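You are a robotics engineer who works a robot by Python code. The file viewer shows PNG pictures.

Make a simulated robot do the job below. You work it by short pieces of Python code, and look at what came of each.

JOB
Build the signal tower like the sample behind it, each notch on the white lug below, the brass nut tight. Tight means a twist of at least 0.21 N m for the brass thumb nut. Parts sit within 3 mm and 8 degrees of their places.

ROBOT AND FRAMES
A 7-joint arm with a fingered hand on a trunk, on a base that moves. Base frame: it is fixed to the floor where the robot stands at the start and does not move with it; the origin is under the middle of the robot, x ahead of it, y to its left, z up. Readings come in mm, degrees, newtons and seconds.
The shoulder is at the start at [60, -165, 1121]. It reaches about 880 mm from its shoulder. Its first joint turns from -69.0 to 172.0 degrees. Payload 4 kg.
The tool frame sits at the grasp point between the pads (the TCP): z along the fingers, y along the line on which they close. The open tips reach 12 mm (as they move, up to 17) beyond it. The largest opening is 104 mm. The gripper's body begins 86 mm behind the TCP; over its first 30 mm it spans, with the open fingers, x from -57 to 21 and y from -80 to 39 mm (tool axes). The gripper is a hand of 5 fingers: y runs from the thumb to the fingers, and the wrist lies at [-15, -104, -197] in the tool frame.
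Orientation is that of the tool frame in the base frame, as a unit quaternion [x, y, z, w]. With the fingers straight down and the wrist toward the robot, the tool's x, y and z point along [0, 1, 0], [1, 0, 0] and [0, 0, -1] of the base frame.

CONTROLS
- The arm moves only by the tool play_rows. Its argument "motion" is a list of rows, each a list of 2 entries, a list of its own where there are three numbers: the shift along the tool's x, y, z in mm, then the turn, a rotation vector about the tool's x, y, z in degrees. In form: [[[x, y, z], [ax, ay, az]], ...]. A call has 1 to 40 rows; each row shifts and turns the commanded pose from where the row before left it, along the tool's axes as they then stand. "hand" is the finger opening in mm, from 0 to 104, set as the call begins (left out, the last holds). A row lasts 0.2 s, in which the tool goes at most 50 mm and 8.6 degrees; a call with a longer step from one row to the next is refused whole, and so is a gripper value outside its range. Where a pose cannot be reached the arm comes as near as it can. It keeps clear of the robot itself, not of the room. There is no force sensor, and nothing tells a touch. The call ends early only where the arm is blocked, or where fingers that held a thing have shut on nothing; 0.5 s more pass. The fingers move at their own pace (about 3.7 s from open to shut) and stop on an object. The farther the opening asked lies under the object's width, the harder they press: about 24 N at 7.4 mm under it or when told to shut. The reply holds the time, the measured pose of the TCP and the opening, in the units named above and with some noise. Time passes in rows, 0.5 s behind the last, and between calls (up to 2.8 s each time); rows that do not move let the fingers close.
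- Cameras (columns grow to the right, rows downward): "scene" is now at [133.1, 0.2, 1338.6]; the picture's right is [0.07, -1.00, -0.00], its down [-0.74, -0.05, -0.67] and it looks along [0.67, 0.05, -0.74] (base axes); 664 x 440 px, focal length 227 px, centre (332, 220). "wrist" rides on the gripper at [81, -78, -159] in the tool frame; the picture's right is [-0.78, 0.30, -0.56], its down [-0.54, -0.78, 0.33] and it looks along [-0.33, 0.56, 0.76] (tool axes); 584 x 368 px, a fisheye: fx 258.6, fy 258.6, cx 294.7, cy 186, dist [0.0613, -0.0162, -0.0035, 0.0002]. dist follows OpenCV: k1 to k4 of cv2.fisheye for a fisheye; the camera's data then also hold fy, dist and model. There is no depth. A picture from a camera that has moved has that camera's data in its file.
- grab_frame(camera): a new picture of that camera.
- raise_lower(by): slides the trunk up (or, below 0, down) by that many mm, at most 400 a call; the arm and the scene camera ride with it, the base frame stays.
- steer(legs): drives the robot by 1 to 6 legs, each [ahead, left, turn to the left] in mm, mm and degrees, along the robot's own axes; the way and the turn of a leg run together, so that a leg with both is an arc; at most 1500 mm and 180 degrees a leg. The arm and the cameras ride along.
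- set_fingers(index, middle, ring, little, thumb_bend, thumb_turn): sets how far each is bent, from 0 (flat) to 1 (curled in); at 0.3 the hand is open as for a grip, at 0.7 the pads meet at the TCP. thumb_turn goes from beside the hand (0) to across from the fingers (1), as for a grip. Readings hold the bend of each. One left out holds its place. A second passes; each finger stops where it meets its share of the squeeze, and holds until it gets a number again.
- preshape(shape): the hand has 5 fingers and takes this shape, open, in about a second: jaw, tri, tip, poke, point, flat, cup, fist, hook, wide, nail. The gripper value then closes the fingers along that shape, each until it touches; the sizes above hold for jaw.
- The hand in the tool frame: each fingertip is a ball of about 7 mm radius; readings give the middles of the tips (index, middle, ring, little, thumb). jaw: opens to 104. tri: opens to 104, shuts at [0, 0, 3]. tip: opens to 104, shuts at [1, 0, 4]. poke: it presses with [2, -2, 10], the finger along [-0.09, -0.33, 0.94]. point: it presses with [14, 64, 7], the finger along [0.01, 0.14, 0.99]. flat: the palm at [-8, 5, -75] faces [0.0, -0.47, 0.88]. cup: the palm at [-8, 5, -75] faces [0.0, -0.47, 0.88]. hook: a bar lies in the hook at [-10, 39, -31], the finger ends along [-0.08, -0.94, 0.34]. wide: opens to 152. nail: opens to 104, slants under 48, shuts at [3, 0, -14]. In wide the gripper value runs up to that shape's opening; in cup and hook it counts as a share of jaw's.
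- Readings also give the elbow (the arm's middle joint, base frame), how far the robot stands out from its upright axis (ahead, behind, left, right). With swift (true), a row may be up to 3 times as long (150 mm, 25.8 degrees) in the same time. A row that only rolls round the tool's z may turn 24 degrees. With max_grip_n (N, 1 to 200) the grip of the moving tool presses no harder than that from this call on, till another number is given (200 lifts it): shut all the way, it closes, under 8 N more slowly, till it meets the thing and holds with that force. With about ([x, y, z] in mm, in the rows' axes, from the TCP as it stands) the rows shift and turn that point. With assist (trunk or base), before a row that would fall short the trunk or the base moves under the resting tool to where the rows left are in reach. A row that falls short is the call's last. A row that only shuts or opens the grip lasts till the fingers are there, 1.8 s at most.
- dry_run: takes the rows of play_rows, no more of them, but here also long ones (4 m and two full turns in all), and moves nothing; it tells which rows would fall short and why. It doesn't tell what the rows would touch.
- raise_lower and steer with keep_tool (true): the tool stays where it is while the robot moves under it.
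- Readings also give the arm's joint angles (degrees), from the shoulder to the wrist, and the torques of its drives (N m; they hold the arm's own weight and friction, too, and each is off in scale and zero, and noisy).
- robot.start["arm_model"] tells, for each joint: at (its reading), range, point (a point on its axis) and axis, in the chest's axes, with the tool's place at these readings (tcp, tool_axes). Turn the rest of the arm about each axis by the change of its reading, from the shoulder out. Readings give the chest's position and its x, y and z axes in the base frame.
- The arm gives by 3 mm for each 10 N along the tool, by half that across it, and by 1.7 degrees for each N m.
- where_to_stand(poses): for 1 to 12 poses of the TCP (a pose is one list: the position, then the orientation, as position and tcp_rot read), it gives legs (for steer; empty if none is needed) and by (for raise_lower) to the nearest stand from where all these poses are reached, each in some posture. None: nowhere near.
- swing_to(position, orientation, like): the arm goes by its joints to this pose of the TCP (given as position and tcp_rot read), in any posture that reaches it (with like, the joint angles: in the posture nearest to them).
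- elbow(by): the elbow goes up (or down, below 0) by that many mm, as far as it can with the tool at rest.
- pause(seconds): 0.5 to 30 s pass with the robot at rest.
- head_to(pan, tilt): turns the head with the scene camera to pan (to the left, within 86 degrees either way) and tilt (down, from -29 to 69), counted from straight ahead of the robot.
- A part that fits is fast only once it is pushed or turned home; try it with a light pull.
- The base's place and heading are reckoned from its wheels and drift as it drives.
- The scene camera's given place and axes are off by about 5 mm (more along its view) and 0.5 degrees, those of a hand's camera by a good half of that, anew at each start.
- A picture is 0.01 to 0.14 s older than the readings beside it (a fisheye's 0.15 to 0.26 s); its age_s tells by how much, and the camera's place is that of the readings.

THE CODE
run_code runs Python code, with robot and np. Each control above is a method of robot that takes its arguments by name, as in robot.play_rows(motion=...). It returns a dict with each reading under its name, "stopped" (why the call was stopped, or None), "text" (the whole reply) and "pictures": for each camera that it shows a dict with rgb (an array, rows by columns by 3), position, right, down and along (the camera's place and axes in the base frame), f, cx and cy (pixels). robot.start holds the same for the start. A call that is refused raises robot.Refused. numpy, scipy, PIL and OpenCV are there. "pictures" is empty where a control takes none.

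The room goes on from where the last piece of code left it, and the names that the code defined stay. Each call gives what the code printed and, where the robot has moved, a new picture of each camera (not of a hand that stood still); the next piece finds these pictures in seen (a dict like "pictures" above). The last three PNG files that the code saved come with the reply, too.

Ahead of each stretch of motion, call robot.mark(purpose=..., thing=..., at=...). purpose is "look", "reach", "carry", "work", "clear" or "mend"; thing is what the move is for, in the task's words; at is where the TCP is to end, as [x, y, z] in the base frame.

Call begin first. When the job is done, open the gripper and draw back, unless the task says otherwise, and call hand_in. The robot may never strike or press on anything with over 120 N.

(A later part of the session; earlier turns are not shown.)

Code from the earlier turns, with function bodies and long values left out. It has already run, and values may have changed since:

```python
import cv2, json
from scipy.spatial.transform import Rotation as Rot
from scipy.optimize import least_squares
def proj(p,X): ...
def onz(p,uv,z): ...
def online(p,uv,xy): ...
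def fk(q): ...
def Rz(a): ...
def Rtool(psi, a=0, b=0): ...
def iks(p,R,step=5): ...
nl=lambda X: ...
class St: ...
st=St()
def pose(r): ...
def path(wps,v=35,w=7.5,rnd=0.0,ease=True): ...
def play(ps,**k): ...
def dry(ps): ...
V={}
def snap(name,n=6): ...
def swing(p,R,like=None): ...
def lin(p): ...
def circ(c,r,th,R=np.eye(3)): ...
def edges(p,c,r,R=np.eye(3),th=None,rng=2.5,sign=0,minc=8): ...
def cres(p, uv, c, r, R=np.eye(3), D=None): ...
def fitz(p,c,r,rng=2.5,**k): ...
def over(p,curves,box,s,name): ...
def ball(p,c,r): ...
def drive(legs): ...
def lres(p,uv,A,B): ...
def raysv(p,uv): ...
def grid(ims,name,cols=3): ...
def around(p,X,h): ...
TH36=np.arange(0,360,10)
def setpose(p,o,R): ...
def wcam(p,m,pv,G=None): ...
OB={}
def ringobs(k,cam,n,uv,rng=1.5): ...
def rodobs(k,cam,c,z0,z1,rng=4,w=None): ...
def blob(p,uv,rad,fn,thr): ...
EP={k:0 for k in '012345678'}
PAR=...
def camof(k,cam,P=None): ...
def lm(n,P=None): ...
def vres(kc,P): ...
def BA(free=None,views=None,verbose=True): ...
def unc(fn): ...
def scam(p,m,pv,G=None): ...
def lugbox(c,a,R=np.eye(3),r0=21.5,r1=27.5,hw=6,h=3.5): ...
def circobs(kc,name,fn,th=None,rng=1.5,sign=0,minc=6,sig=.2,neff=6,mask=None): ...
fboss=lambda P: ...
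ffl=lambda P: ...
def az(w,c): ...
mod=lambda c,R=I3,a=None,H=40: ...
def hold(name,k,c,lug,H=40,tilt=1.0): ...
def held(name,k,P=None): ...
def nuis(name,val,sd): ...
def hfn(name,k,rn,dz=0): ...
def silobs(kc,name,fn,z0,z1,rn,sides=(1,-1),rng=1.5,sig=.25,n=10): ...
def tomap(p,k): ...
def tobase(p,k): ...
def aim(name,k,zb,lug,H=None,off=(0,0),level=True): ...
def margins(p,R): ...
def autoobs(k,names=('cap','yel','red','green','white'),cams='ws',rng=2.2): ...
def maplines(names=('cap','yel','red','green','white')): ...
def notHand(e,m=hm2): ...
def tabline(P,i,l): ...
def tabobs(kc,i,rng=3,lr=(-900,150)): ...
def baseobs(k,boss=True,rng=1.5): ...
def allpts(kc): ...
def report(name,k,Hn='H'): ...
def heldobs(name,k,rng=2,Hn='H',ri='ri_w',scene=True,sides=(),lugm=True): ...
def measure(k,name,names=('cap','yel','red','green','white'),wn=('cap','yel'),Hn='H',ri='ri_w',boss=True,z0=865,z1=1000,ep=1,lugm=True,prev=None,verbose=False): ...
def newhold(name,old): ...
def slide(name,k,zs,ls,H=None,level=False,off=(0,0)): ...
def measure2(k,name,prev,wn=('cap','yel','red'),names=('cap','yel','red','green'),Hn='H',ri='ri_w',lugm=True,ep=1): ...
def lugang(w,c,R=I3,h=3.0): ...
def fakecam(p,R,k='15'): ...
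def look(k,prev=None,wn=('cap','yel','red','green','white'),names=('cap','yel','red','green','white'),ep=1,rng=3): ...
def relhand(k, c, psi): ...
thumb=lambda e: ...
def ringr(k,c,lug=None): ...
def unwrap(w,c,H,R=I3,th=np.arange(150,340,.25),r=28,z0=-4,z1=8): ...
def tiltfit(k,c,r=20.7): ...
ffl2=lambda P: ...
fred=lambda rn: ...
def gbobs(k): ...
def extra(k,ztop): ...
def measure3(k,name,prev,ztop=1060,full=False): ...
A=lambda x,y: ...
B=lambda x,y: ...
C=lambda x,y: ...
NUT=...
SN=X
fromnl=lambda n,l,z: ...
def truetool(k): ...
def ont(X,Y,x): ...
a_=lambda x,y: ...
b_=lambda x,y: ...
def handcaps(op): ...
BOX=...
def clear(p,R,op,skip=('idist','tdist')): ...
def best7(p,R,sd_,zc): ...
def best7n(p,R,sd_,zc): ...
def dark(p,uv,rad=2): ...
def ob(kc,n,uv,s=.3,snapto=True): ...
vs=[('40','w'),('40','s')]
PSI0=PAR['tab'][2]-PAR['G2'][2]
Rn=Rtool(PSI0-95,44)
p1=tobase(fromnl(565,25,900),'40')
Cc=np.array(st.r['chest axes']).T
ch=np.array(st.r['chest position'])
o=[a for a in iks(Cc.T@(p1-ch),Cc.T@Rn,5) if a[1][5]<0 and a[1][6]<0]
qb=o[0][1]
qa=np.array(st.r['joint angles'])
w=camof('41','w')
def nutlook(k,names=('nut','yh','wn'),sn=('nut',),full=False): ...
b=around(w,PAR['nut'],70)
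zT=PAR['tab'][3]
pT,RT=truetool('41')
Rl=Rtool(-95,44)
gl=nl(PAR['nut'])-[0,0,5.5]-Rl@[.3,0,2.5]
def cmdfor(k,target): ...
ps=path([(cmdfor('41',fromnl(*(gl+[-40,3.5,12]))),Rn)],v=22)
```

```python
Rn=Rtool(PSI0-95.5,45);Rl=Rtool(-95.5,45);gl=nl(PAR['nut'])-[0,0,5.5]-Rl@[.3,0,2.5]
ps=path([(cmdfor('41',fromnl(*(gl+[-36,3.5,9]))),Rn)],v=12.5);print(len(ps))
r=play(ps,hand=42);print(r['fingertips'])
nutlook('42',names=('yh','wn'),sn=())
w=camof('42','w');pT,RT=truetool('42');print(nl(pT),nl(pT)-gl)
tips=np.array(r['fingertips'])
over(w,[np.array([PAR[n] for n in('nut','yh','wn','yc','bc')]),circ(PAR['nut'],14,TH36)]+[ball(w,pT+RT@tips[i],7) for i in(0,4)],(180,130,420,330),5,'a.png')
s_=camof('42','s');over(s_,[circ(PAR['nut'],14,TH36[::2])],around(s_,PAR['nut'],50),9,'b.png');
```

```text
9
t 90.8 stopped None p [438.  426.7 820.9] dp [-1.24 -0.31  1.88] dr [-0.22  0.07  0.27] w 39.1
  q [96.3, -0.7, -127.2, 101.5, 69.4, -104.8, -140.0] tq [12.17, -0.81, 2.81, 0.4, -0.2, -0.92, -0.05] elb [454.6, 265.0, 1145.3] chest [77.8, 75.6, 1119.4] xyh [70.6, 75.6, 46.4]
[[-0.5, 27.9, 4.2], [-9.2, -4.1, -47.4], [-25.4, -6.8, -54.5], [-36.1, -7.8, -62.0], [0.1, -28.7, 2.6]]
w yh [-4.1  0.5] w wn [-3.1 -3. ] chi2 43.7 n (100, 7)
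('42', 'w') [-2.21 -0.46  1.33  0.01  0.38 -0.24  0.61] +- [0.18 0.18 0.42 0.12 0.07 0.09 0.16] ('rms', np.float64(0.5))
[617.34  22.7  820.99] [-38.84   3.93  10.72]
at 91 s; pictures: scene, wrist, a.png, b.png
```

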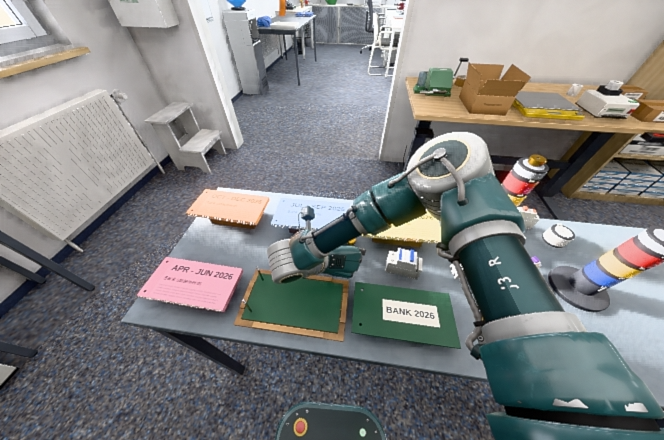

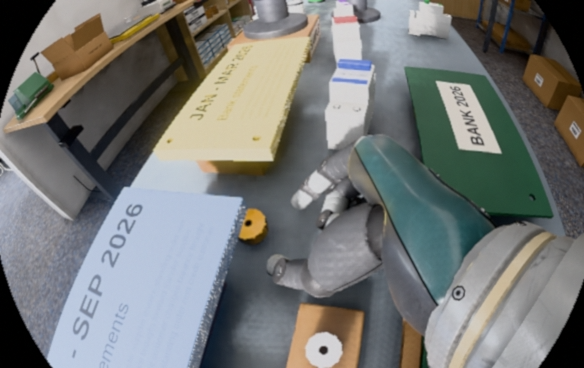

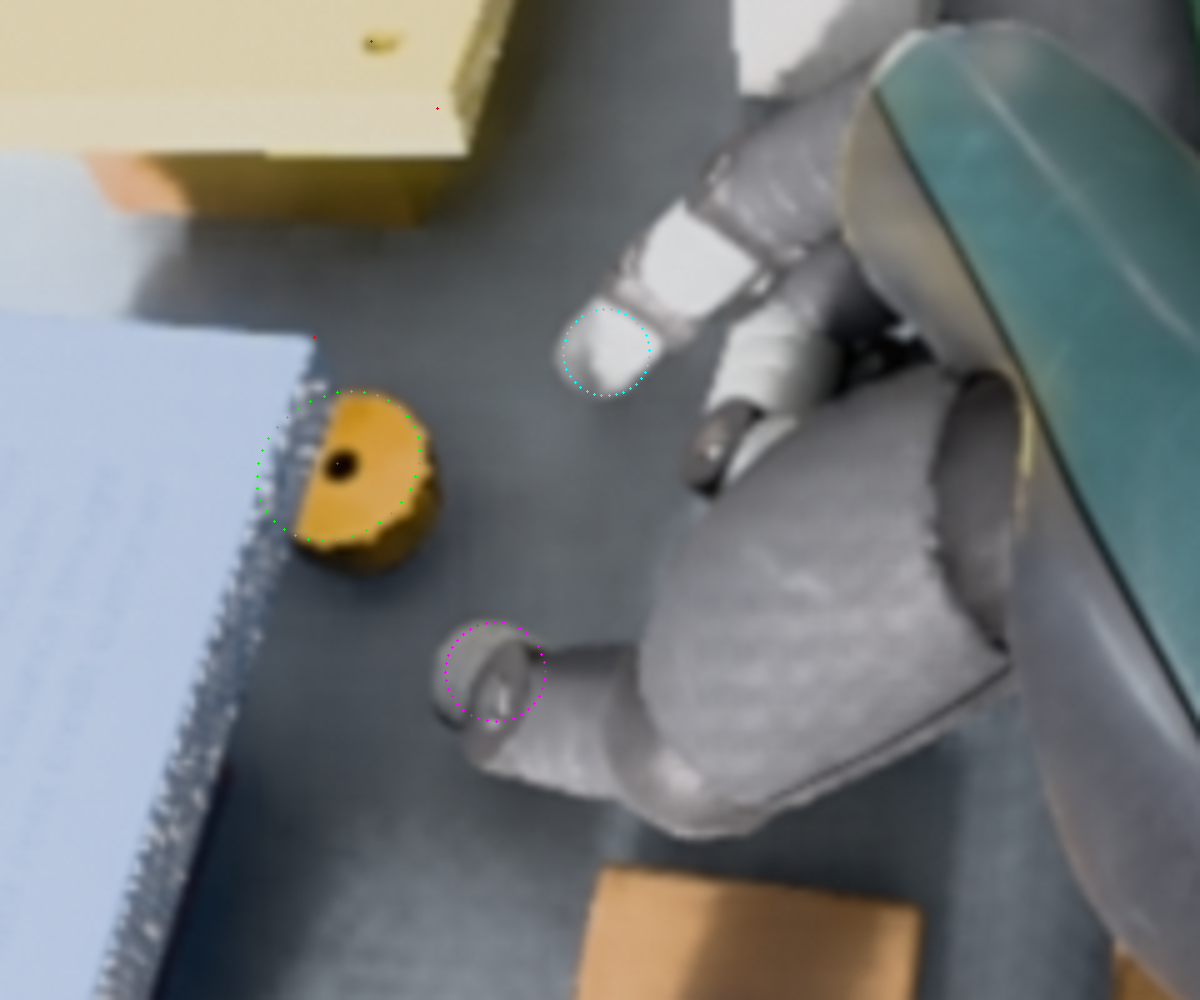

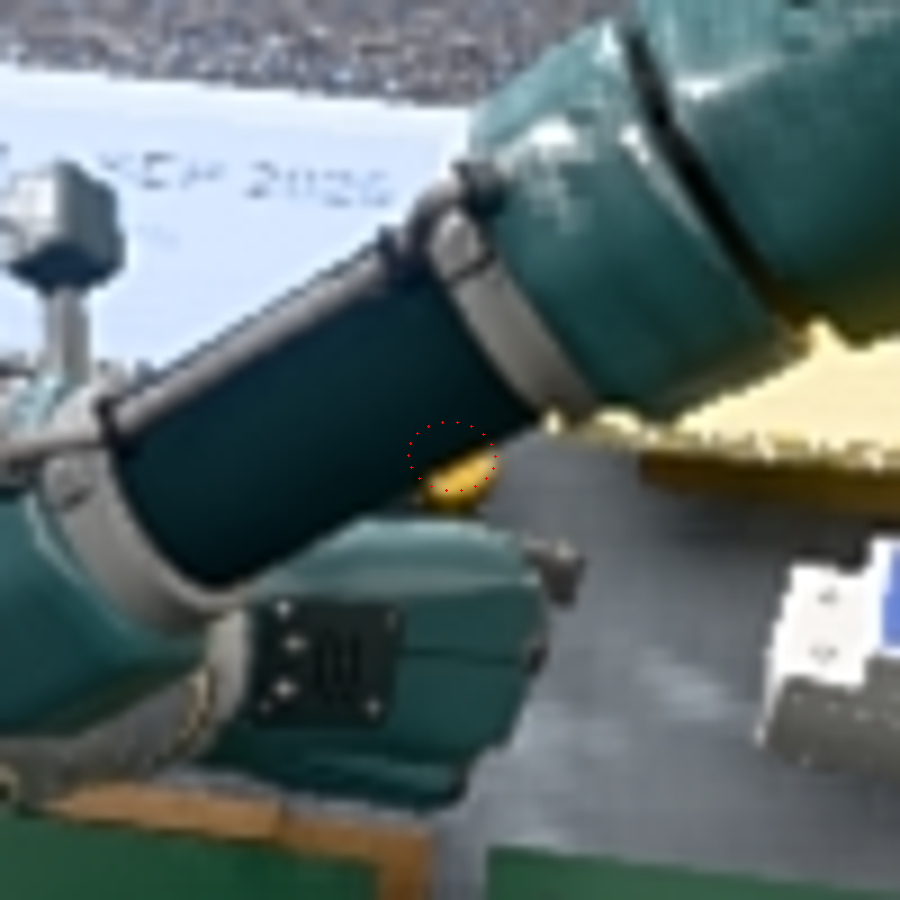

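```python
f_=lambda x,y:(180+x/5-.5,130+y/5-.5)
ob(('42','w'),'yh',f_(382,43),.3,False);ob(('42','w'),'nut',f_(341,465),.2,False);ob(('42','w'),'yc',f_(452,98),.7,False);ob(('42','w'),'bc',f_(315,336),.5,False)
BA(verbose=['nut','mw',('42','w')]);zT=PAR['tab'][3]
for n in('nut','yh','yc','bc','wn'):print(n,nl(PAR[n])-[0,0,zT])
w=camof('42','w');pT,RT=truetool('42');print('ybottom',nl(online(w,f_(467,155),PAR['yc'][:2])))
gl=nl(PAR['nut'])-[0,0,5.5]-Rl@[0,0,3.4];print(nl(pT)-gl,gl,Rot.from_matrix(RT@Rtool(PAR['tab'][2]-95.5,45).T).as_rotvec(degrees=True))
yc=nl(PAR['yc']);bc=nl(PAR['bc']);BOX['yel']=((yc[0],790),(-220,yc[1]),(yc[2]-11,yc[2]));BOX['blu']=((bc[0],790),(bc[1],240),(bc[2]-10,bc[2]))
print({k:v for k,v in clear(gl,Rl,42).items() if v[0]<25},{k:v for k,v in clear(gl,Rl,24).items() if v[0]<25})
over(w,[circ(PAR['nut'],14,TH36),circ(PAR['nut']-[0,0,11],14,TH36),circ(PAR['nut'],2.5,TH36[::3])],around(w,PAR['nut'],30),14,'a.png');
```

```text
chi2 1090.7 n (9082, 651)
mw [-1.38  2.04  0.14 -0.27  0.16  0.01] +- [0.39 0.78 1.08 0.04 0.06 0.1 ] 
nut [472.14 460.92 812.72] +- [1.21 1.06 1.56] 
('42', 'w') [-0.96  0.23  0.64 -0.02  0.29 -0.18  0.31] +- [0.47 0.51 0.47 0.12 0.08 0.11 0.2 ] ('rms', np.float64(0.5))
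nut [659.55  19.16  15.61]
yh [649.   -21.24  71.51]
yc [634.59  -8.64  72.16]
bc [641.27  30.44  71.06]
wn [583.39 102.53  24.87]
ybottom [634.42  -8.73 858.46]
[-38.31   4.16  10.81] [657.16  19.39 809.63] [-0.01  0.37 -0.15]
{'yel': (4.4, 'iprox'), 'blu': (6.4, 'tmeta'), 'bpd': (15.6, 'tprox'), 'wn': (24.3, 'wrist'), 'table': (5.2, 'lit')} {'yel': (3.9, 'iprox'), 'blu': (6.0, 'tmeta'), 'bpd': (22.1, 'tprox'), 'wn': (24.3, 'wrist'), 'table': (5.2, 'lit')}
at 91 s; pictures: a.png
```

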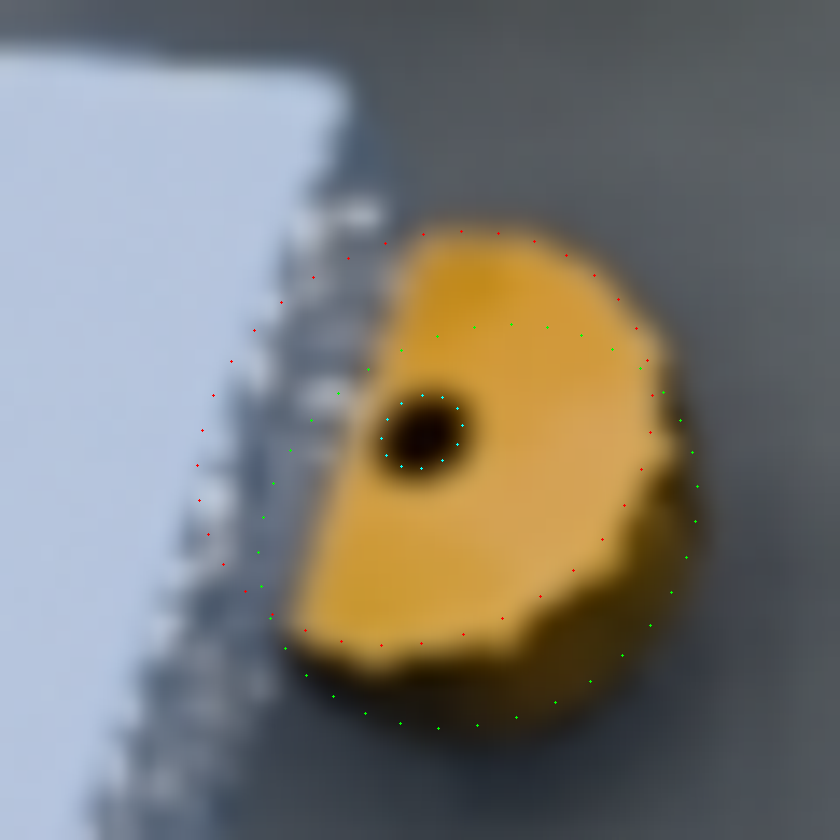

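```python
ps=path([(cmdfor('42',fromnl(*(gl+[-18,1.8,1.5]))),Rn),(cmdfor('42',fromnl(*(gl+[-.3,0,0]))),Rn)],v=8,rnd=.5)
r=play(ps)
snap('43');EP['43']=2;PAR['43','w']=PAR['42','w'].copy();w=camof('43','w');pT,RT=truetool('43')
over(w,[np.array([PAR[n] for n in('nut','yh','wn','yc','bc')]),circ(PAR['nut'],14.5,TH36)]+[ball(w,pT+RT@tips[i],7) for i in(0,4)],(200,110,440,368),4,'a.png');print(nl(pT)-gl)
```

```text
t 92.7 stopped None p [468.8 448.6 811. ] dp [-1.33 -0.94  2.79] dr [-0.07  0.07  0.24] w 43.2
  q [95.5, -0.1, -128.8, 94.8, 66.7, -100.9, -145.8] tq [10.8, 0.53, 1.7, 0.14, 0.0, 0.07, -0.22] elb [456.0, 259.0, 1141.0] chest [75.8, 75.3, 1121.8] xyh [70.6, 75.6, 46.4]
[0.12 0.36 1.2 ]
at 93 s; pictures: scene, wrist, a.png
```

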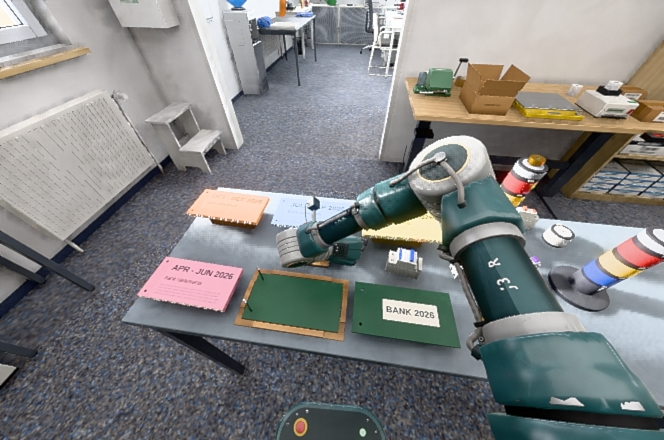

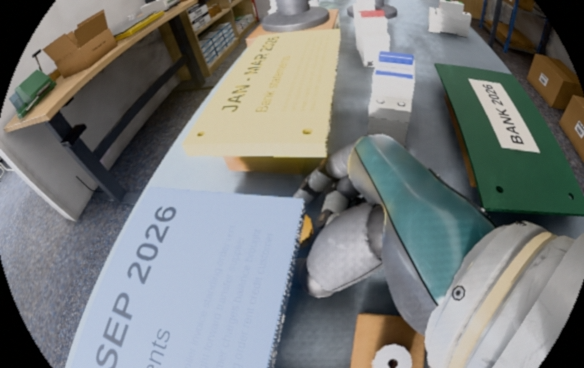

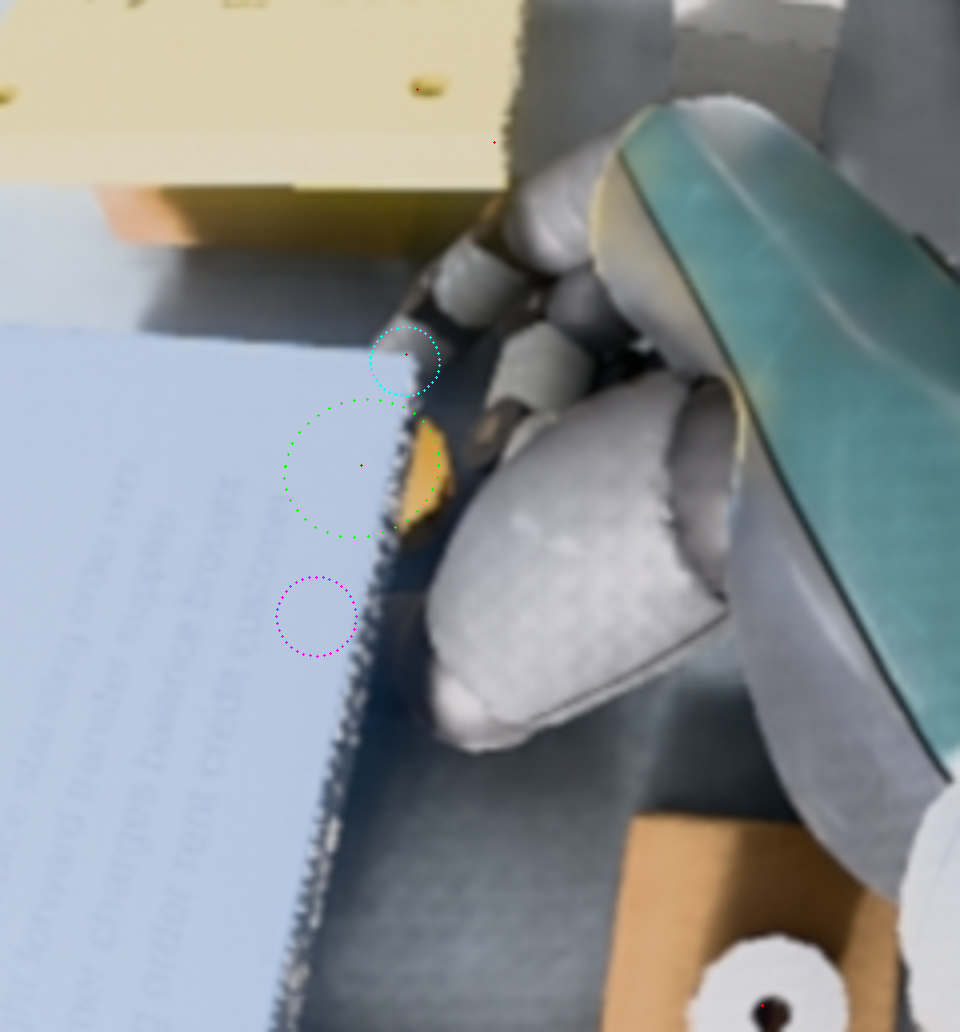

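```python
f_=lambda x,y:(200+x/4-.5,110+y/4-.5)
ob(('43','w'),'yh',f_(430,86),.3,False);ob(('43','w'),'wn',f_(772,1014),.3,False);ob(('43','w'),'yc',f_(503,137),.7,False);ob(('43','w'),'bc',f_(415,354),.5,False)
tabobs(('43','w'),1,3,(-200,60));BA(free=[('43','w')],views=[('43','w')])
w=camof('43','w');pT,RT=truetool('43');tips=np.array(r['fingertips']);print(nl(pT)-gl,tips,[nl(pT+RT@tips[i])-nl(PAR['nut']) for i in(0,4)])
over(w,[np.array([PAR[n] for n in('nut','yh','wn','yc','bc')]),circ(PAR['nut'],14.5,TH36)]+[ball(w,pT+RT@tips[i],7) for i in(0,4)],(250,120,400,300),6,'a.png');
```

```text
chi2 12.3 n (86, 7)
('43', 'w') [-0.07 -0.12 -1.29  0.09 -0.08  0.15  0.01] +- [0.2  0.32 0.33 0.13 0.08 0.11 0.17] ('rms', np.float64(0.3))
[ 1.9  -0.01  0.29] [[  0.   27.5   2.7]
 [ -9.2  -4.1 -47.4]
 [-25.4  -6.8 -54.5]
 [-36.1  -7.8 -62. ]
 [  0.1 -28.6   2.7]] [array([ -1.07, -27.33,  -4.77]), array([ 4.07, 28.53, -4.59])]
at 93 s; pictures: a.png
```

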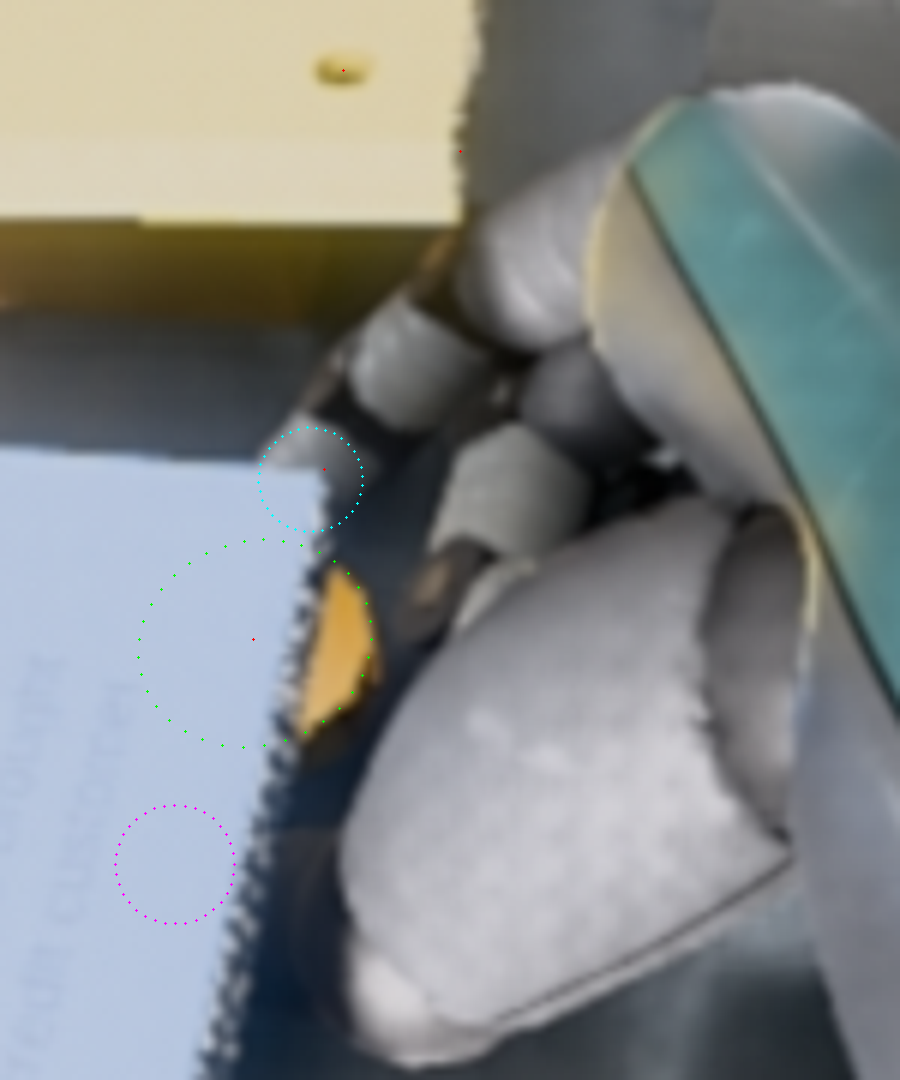

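```python
pg=st.p+Rz(-PAR['G2'][2])@fromnl(-1.5,-.3,0);r=play([(pg,Rn)]*6,hand=0,max_grip_n=10);print(r['fingertips'])
snap('44');EP['44']=2;PAR['44','w']=PAR['43','w'].copy();w=camof('44','w')
over(w,[],(250,120,400,300),6,'a.png');
```

```text
t 94.4 stopped None p [469.8 447.5 811.6] dp [ 0.58 -0.81  3.39] dr [-0.02 -0.25  0.06] w 18.8
  q [95.5, -0.1, -128.9, 95.0, 66.7, -101.3, -145.2] tq [10.18, -1.24, 2.6, 0.67, 0.17, 0.59, -0.23] elb [456.0, 259.0, 1141.0] chest [77.2, 75.8, 1121.1] xyh [70.7, 75.6, 46.4]
[[0.8, 16.2, 4.2], [-9.0, -3.4, -51.6], [-24.8, -7.3, -58.8], [-36.3, -8.5, -65.5], [1.2, -16.7, 2.9]]
at 94 s; pictures: scene, wrist, a.png
```

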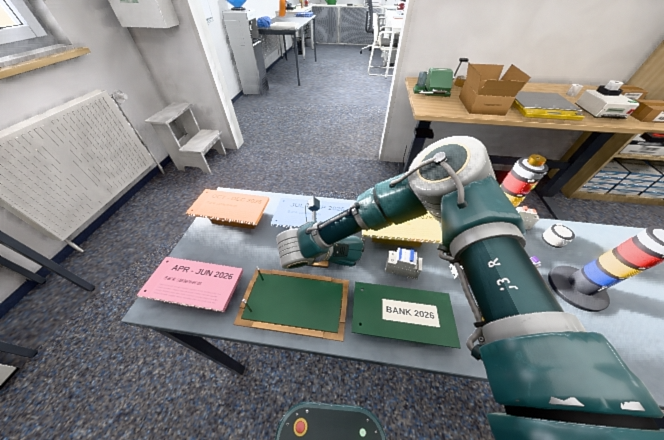

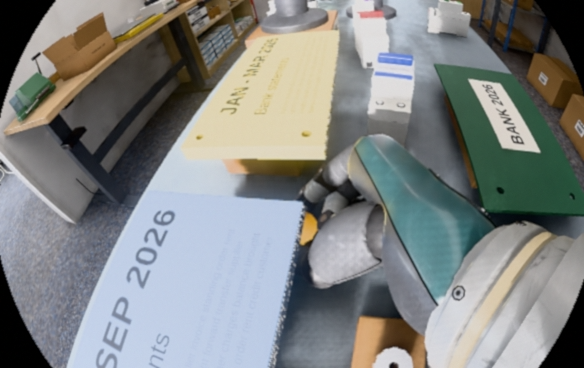

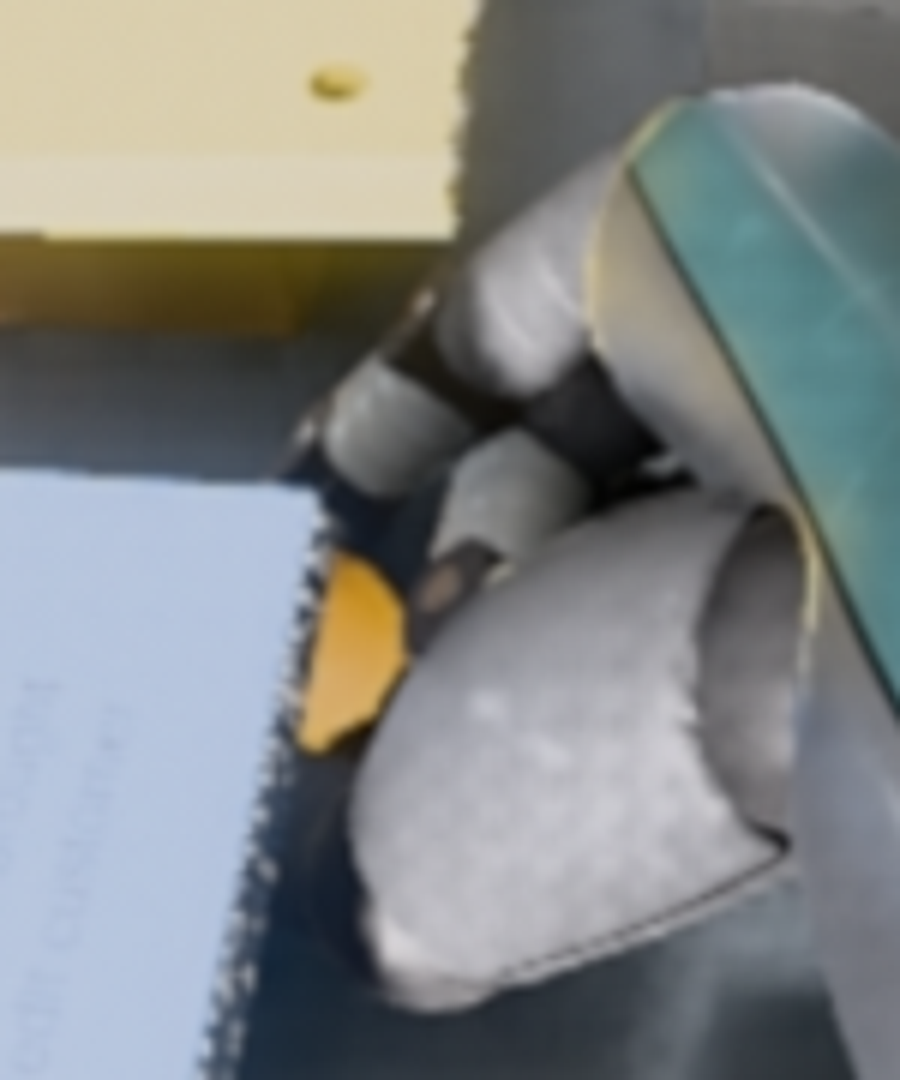

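```python
robot.mark(purpose='carry',thing='brass nut',at=[float(x) for x in tobase(PAR['rod']+[0,0,10],'44').round()])
g2=Rz(-PAR['G2'][2]);p0=st.p.copy()
r=play(path([(p0+g2@fromnl(-6,.5,3),Rn),(p0+g2@fromnl(-48,3,9),Rn)],v=11,rnd=.2));print(r['fingertips'])
snap('45');EP['45']=2;w=camof('45','w')
over(w,[],(240,160,380,310),7,'a.png');
```

```text
t 96.1 stopped None p [432.  417.6 816.8] dp [ 0.27 -0.59 -0.41] dr [0.1  0.06 0.13] w 20.5
  q [95.6, -0.6, -127.0, 103.2, 69.2, -105.8, -137.8] tq [11.89, -0.82, 2.62, 0.42, -0.07, -1.22, 0.05] elb [454.2, 265.7, 1142.7] chest [77.7, 76.3, 1120.6] xyh [70.6, 75.6, 46.4]
[[-0.4, 15.3, 3.2], [-8.4, -3.0, -57.5], [-25.0, -5.1, -63.9], [-36.7, -5.8, -69.7], [0.3, -17.3, 1.7]]
at 96 s; pictures: scene, wrist, a.png
```

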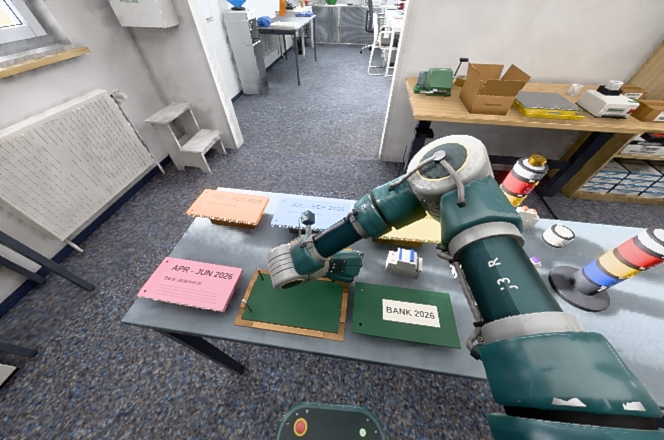

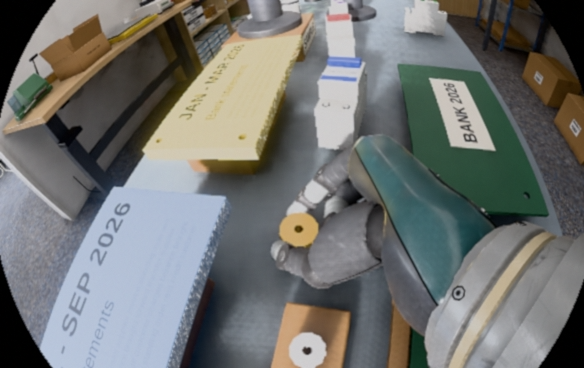

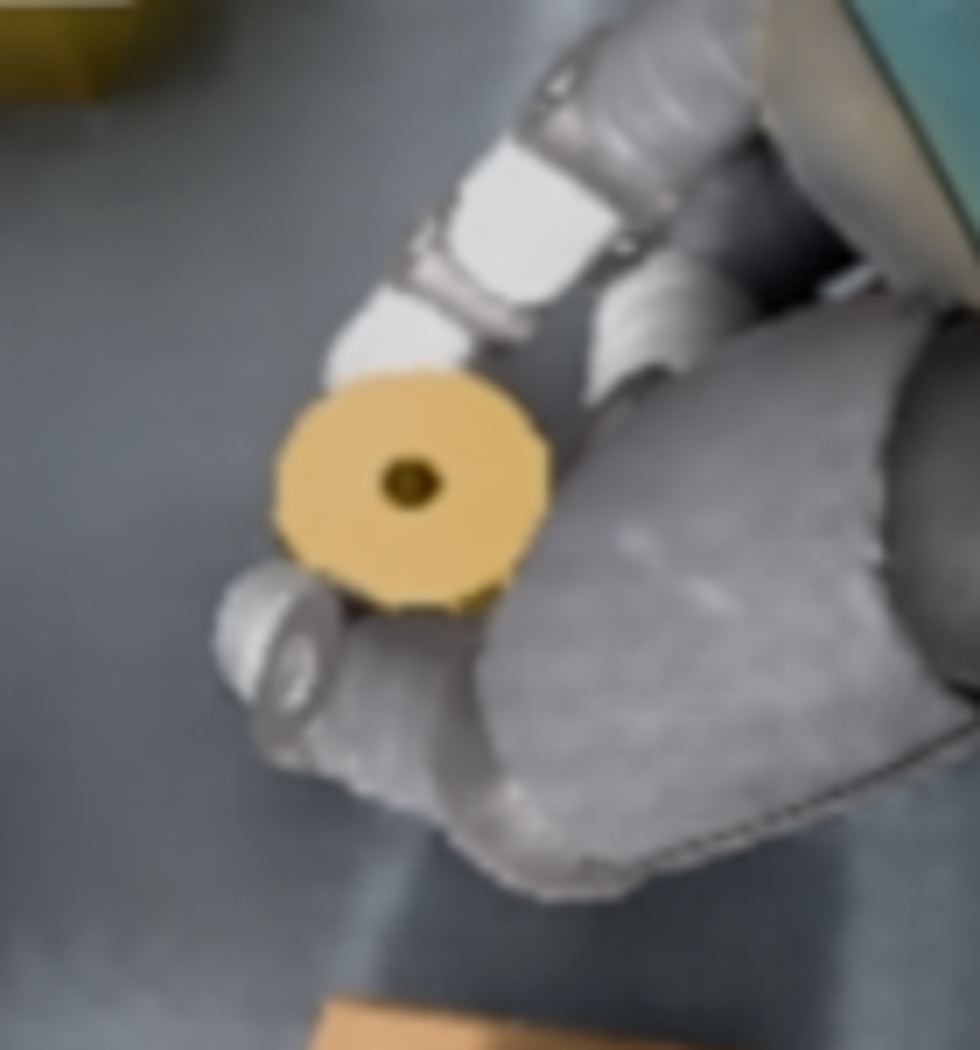

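```python
nutlook('45',names=('wn',),sn=());w=camof('45','w');pT,RT=truetool('45')
def yedges(p,c,r,R,th,rng=3,sign=-1):
    q=dict(p);a=lin(p);y=np.clip((a[...,0]-a[...,2]),0,255);q['lin']=np.stack([y,y,a[...,0]*.5],-1);return edges(q,c,r,R,th=th,rng=rng,sign=sign)
def nutfit(w,c,t0=(0,0),r=14.7,th=np.arange(0,360,3.)):
    x=np.r_[c,t0];Rf=lambda x:Rot.from_rotvec([x[3],x[4],0],degrees=True).as_matrix()
    for it in range(4):
        e=yedges(w,x[:3],r,Rf(x),th,3 if it<2 else 2);h=edges(w,x[:3],3,Rf(x),sign=1,rng=1.5)
        s=least_squares(lambda x:np.r_[cres(w,e,x[:3],r,Rf(x)),cres(w,h,x[:3],3,Rf(x))],x);x=s.x
    return x[:3],Rf(x),e,h,np.std(s.fun)
c0=onz(w,(298.3,228.5),pT[2]+4);c,R,e,h,sd=nutfit(w,c0)
print('rel',nl(c-pT),'tool',RT.T@(c-pT),'tilt nl',nl(R[:,2])*57.3,sd)
D=raysv(w,e);X=w['position']+D*(((c-w['position'])@R[:,2])/(D@R[:,2]))[:,None];L=(X-c)@R;ph=np.arctan2(L[:,1],L[:,0]);rr=np.hypot(L[:,0],L[:,1])
print([(m,round(abs(np.mean((rr-rr.mean())*np.exp(1j*m*ph)))*2,2)) for m in range(2,26)])
over(w,[e,h,circ(c,14.7,TH36),circ(c-R[:,2]*11,14.7,TH36,R)],around(w,c,35),14,'a.png');
```

```text
w wn [ 2.7 -1. ] chi2 10.9 n (78, 7)
('45', 'w') [ 0.53  1.86  0.34 -0.06  0.03 -0.06 -0.12] +- [0.26 0.2  0.5  0.12 0.09 0.11 0.29] ('rms', np.float64(0.2))
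rel [-3.66 -1.03 -1.33] tool [-3.45  1.38 -1.56] tilt nl [-5.89 -2.57 56.94] 0.42166875479372
[(2, np.float64(0.02)), (3, np.float64(0.29)), (4, np.float64(0.28)), (5, np.float64(0.19)), (6, np.float64(0.06)), (7, np.float64(0.14)), (8, np.float64(0.11)), (9, np.float64(0.08)), (10, np.float64(0.03)), (11, np.float64(0.04)), (12, np.float64(0.09)), (13, np.float64(0.09)), (14, np.float64(0.03)), (15, np.float64(0.07)), (16, np.float64(0.09)), (17, np.float64(0.05)), (18, np.float64(0.04)), (19, np.float64(0.03)), (20, np.float64(0.03)), (21, np.float64(0.05)), (22, np.float64(0.02)), (23, np.float64(0.03)), (24, np.float64(0.02)), (25, np.float64(0.03))]
at 96 s; pictures: a.png
```

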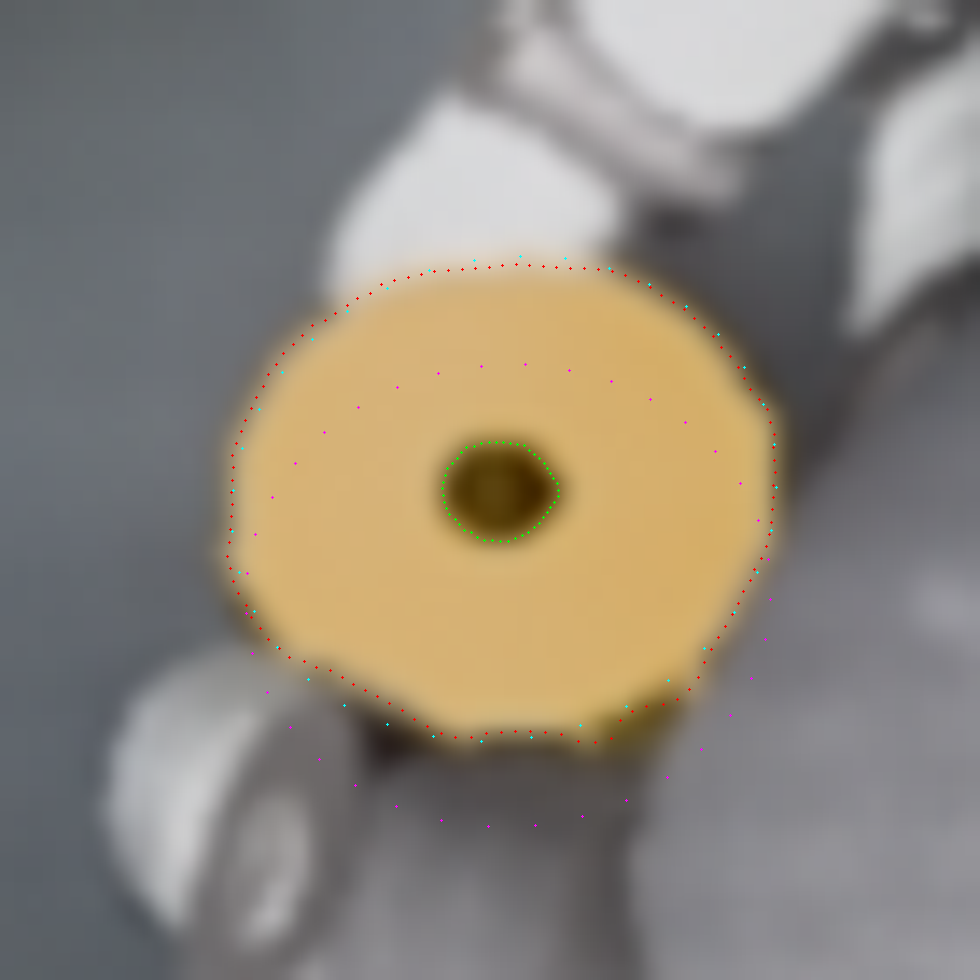

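```python
def stroke(sd_,a,psis,zc=1121,z=1028):
    Rr=Rz(sd_[2]);prev=None;out=[]
    for psi in psis:
        o=[x for x in iks(Rr.T@(np.array([592,-561,z])-[sd_[0],sd_[1],zc]),Rr.T@Rtool(psi,a),10) if x[1][5]<0 and x[1][0]>0 and x[1][2]<0]
        if prev is None: cur=[(x[0],x[1]) for x in o]
        else:
            cur=[]
            for x in o:
                c=[m for m,q in prev if np.abs(q-x[1]).max()<45]
                if c:cur.append((x[0],x[1]))
        if not cur:
            if prev is None: out.append(None);continue
            break
        prev=cur;out.append(round(max(m for m,q in cur)))
    return out
for sd_ in [(120,-540,4),(100,-560,4),(100,-600,4),(80,-580,4),(100,-640,4),(120,-640,4)]:
    print(sd_,'lean',stroke(sd_,45,range(105,-121,-15)),'\n       down',stroke(sd_,0,range(210,-151,-15)))
```

```text
(120, -540, 4) lean [11, 18, 27, 35, 40, 30, 20, 11, 4, 1, 1] 
       down [9, 11, 12, 13, 18, 23, 32, 36, 38, 32, 27, 23, 20, 18, 18, 21, 24, 23, 22, 18, 15, 9, 1]
(100, -560, 4) lean [8, 17, 26, 36, 44, 34, 24, 15, 9, 5, 6, 2] 
       down [7, 7, 10, 14, 18, 24, 32, 37, 43, 37, 32, 27, 24, 23, 24, 26, 30, 25, 21, 19, 15, 11, 2]
(100, -600, 4) lean [9, 19, 28, 40, 44, 33, 24, 16, 10, 8, 10] 
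       down [7, 7, 9, 15, 19, 26, 32, 40, 45, 39, 33, 29, 27, 26, 27, 30, 27, 25, 23, 17, 16, 9, 4]
(80, -580, 4) lean [6, 17, 25, 38, 46, 38, 28, 19, 13, 10, 11, 1] 
       down [4, 6, 7, 12, 18, 25, 30, 38, 46, 42, 37, 32, 29, 28, 29, 31, 29, 26, 20, 19, 13, 12, 3]
(100, -640, 4) lean [9, 21, 30, 43, 45, 34, 25, 17, 13, 12, 9] 
       down [4, 6, 8, 14, 21, 28, 33, 42, 47, 41, 36, 32, 30, 30, 32, 33, 30, 26, 20, 18, 13, 11, 2]
(120, -640, 4) lean [14, 22, 32, 45, 40, 30, 21, 13, 9, 8, 6] 
       down [7, 7, 11, 16, 21, 28, 35, 43, 43, 37, 32, 28, 26, 26, 28, 31, 30, 27, 20, 18, 14, 9, 3]
at 96 s; pictures: none, as the robot has not moved
```

```python
r=play(path([(st.p+g2@fromnl(-40,2,85),Rn)],v=28))
Rq=Rtool(PSI0+80,45);p1=tobase(fromnl(480,25,1072),'45')
Cc=np.array(st.r['chest axes']).T;ch=np.array(st.r['chest position'])
o=[a for a in iks(Cc.T@(p1-ch),Cc.T@Rq,5) if a[1][5]<0 and a[1][0]>0];qb=o[0][1];print(o[0][0],qb)
qa=np.array(st.r['joint angles']);zmin=1e9
for s in np.linspace(0,1,7):
    t,R,pts,_=fk(qa+(qb-qa)*s);print(nl(Cc@t+ch).round(),nl(Cc@pts[3]+ch).round(),nl(Cc@pts[5]+ch).round(),(Cc@R)[2]);zmin=min(zmin,(Cc@t+ch)[2])
assert zmin>890
r=swing(p1,Rq,qb);snap('46');EP['46']=2
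s_=camof('46','s');pT,RT=truetool('46')
grid([over(camof('46','w'),[],(258,190,338,270),8,None),over(s_,[],around(s_,pT,27),12,None)],'a.png')
```

```text
t 97.5 stopped None p [401.7 393.3 902.7] dp [0.87 0.59 0.49] dr [0.24 0.11 0.08] w 18.4
  q [107.3, -0.1, -120.7, 114.3, 81.3, -109.6, -134.4] tq [11.02, 0.49, 2.61, -0.09, -0.05, -1.2, -0.01] elb [450.9, 254.2, 1213.7] chest [77.6, 76.1, 1121.0] xyh [70.6, 75.6, 46.4]
30.77763123002697 [ 73.47  42.39 -53.71 105.83 130.75 -84.22   7.44]
[562.  20. 903.] [ 503. -113. 1212.] [ 423.  139. 1031.] [ 0.71  0.   -0.71]
[535.  29. 896.] [ 513. -153. 1183.] [ 444.  138. 1069.] [ 0.58 -0.37 -0.73]
[508.  34. 902.] [ 514. -194. 1153.] [ 476.  121. 1106.] [ 0.34 -0.51 -0.79]
[484.  37. 922.] [ 508. -235. 1124.] [ 513.   85. 1139.] [ 0.18 -0.42 -0.89]
[467.  39. 957.] [ 494. -276. 1098.] [ 549.   33. 1165.] [ 0.21 -0.22 -0.95]
[ 461.   35. 1008.] [ 473. -316. 1075.] [ 579.  -34. 1185.] [ 0.42 -0.05 -0.9 ]
[ 469.   20. 1072.] [ 446. -353. 1058.] [ 598. -110. 1201.] [ 0.71 -0.   -0.71]
t 101.1 stopped None p [ 333.2  332.3 1071.9] dp [ 0.89 -0.1  -0.1 ] dr [-0.04  0.01 -0.19] w 18.0
  q [93.1, 47.7, -79.9, 105.9, 143.6, -72.8, -3.5] tq [11.38, -1.01, 4.65, 0.09, 1.17, 0.39, -0.01] elb [575.9, 15.9, 1137.8] chest [78.2, 74.7, 1120.7] xyh [70.6, 75.6, 46.4]
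at 101 s; pictures: scene, wrist, a.png
```

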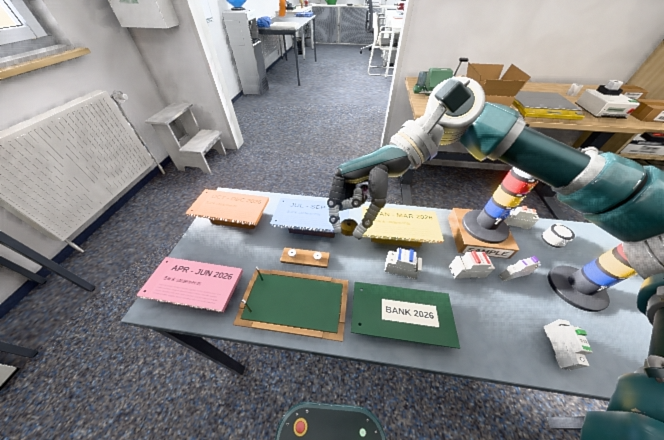

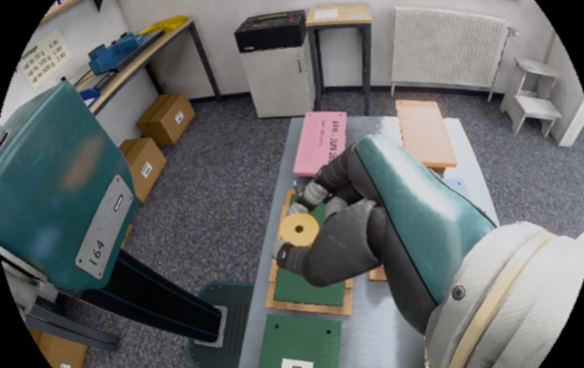

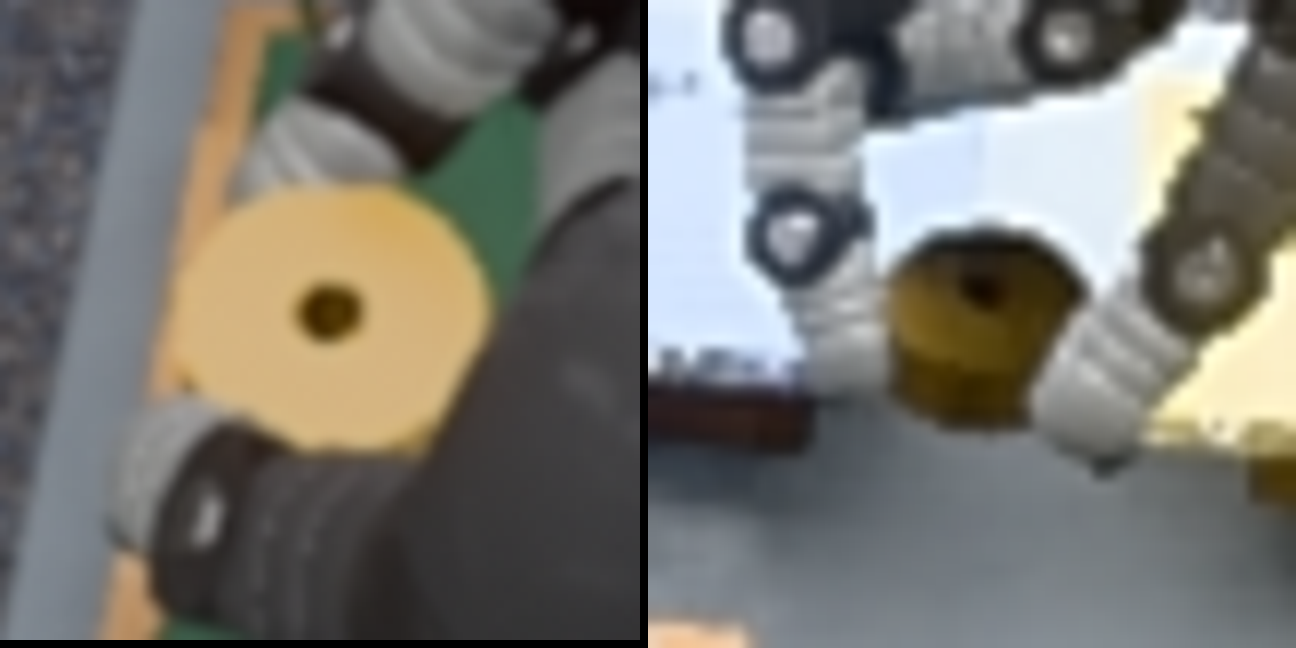

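```python
cur=tomap(np.r_[st.r['chest position'][:2],0]+[-.8,2,0],'46');print(nl(cur))
d=Rz(-PAR['G2'][2]-46.4)@(fromnl(108,-590,0)-cur);print(d)
pb=st.p-pose(st.r)[0]
r=drive([[float(d[0]),float(d[1]),0.]]);st.p=pose(r)[0]+pb
snap('47');EP['47']=3;PAR['G3']=PAR['G1'].copy()
print(onz(camof('47','s'),(363,267),807))
over(camof('47','s'),maplines(('green','white')),(240,120,460,300),5,'a.png');over(camof('47','w'),maplines(('green','white')),(0,0,584,368),2,'b.png');
```

```text
[119.35   7.82   0.  ]
[ -53.42 -595.54    0.  ]
t 107.1 stopped stopped in leg 1: the held thing left the tool; the commanded pose is now the measured one p [ 710.4  -97.1 1072. ] dp [-1.06  2.24  0.  ] dr [-0.07 -0.11 -0.13] w 0.2
  q [93.1, 47.6, -79.9, 105.9, 143.6, -72.9, -3.6] tq [10.81, -0.99, 4.42, 0.04, 1.02, 0.4, -0.07] elb [950.5, -415.0, 1138.2] chest [455.1, -355.0, 1120.6] xyh [450.2, -356.6, 46.5]
[820.85 -69.63 807.  ]
at 107 s; pictures: scene, wrist, a.png, b.png
```

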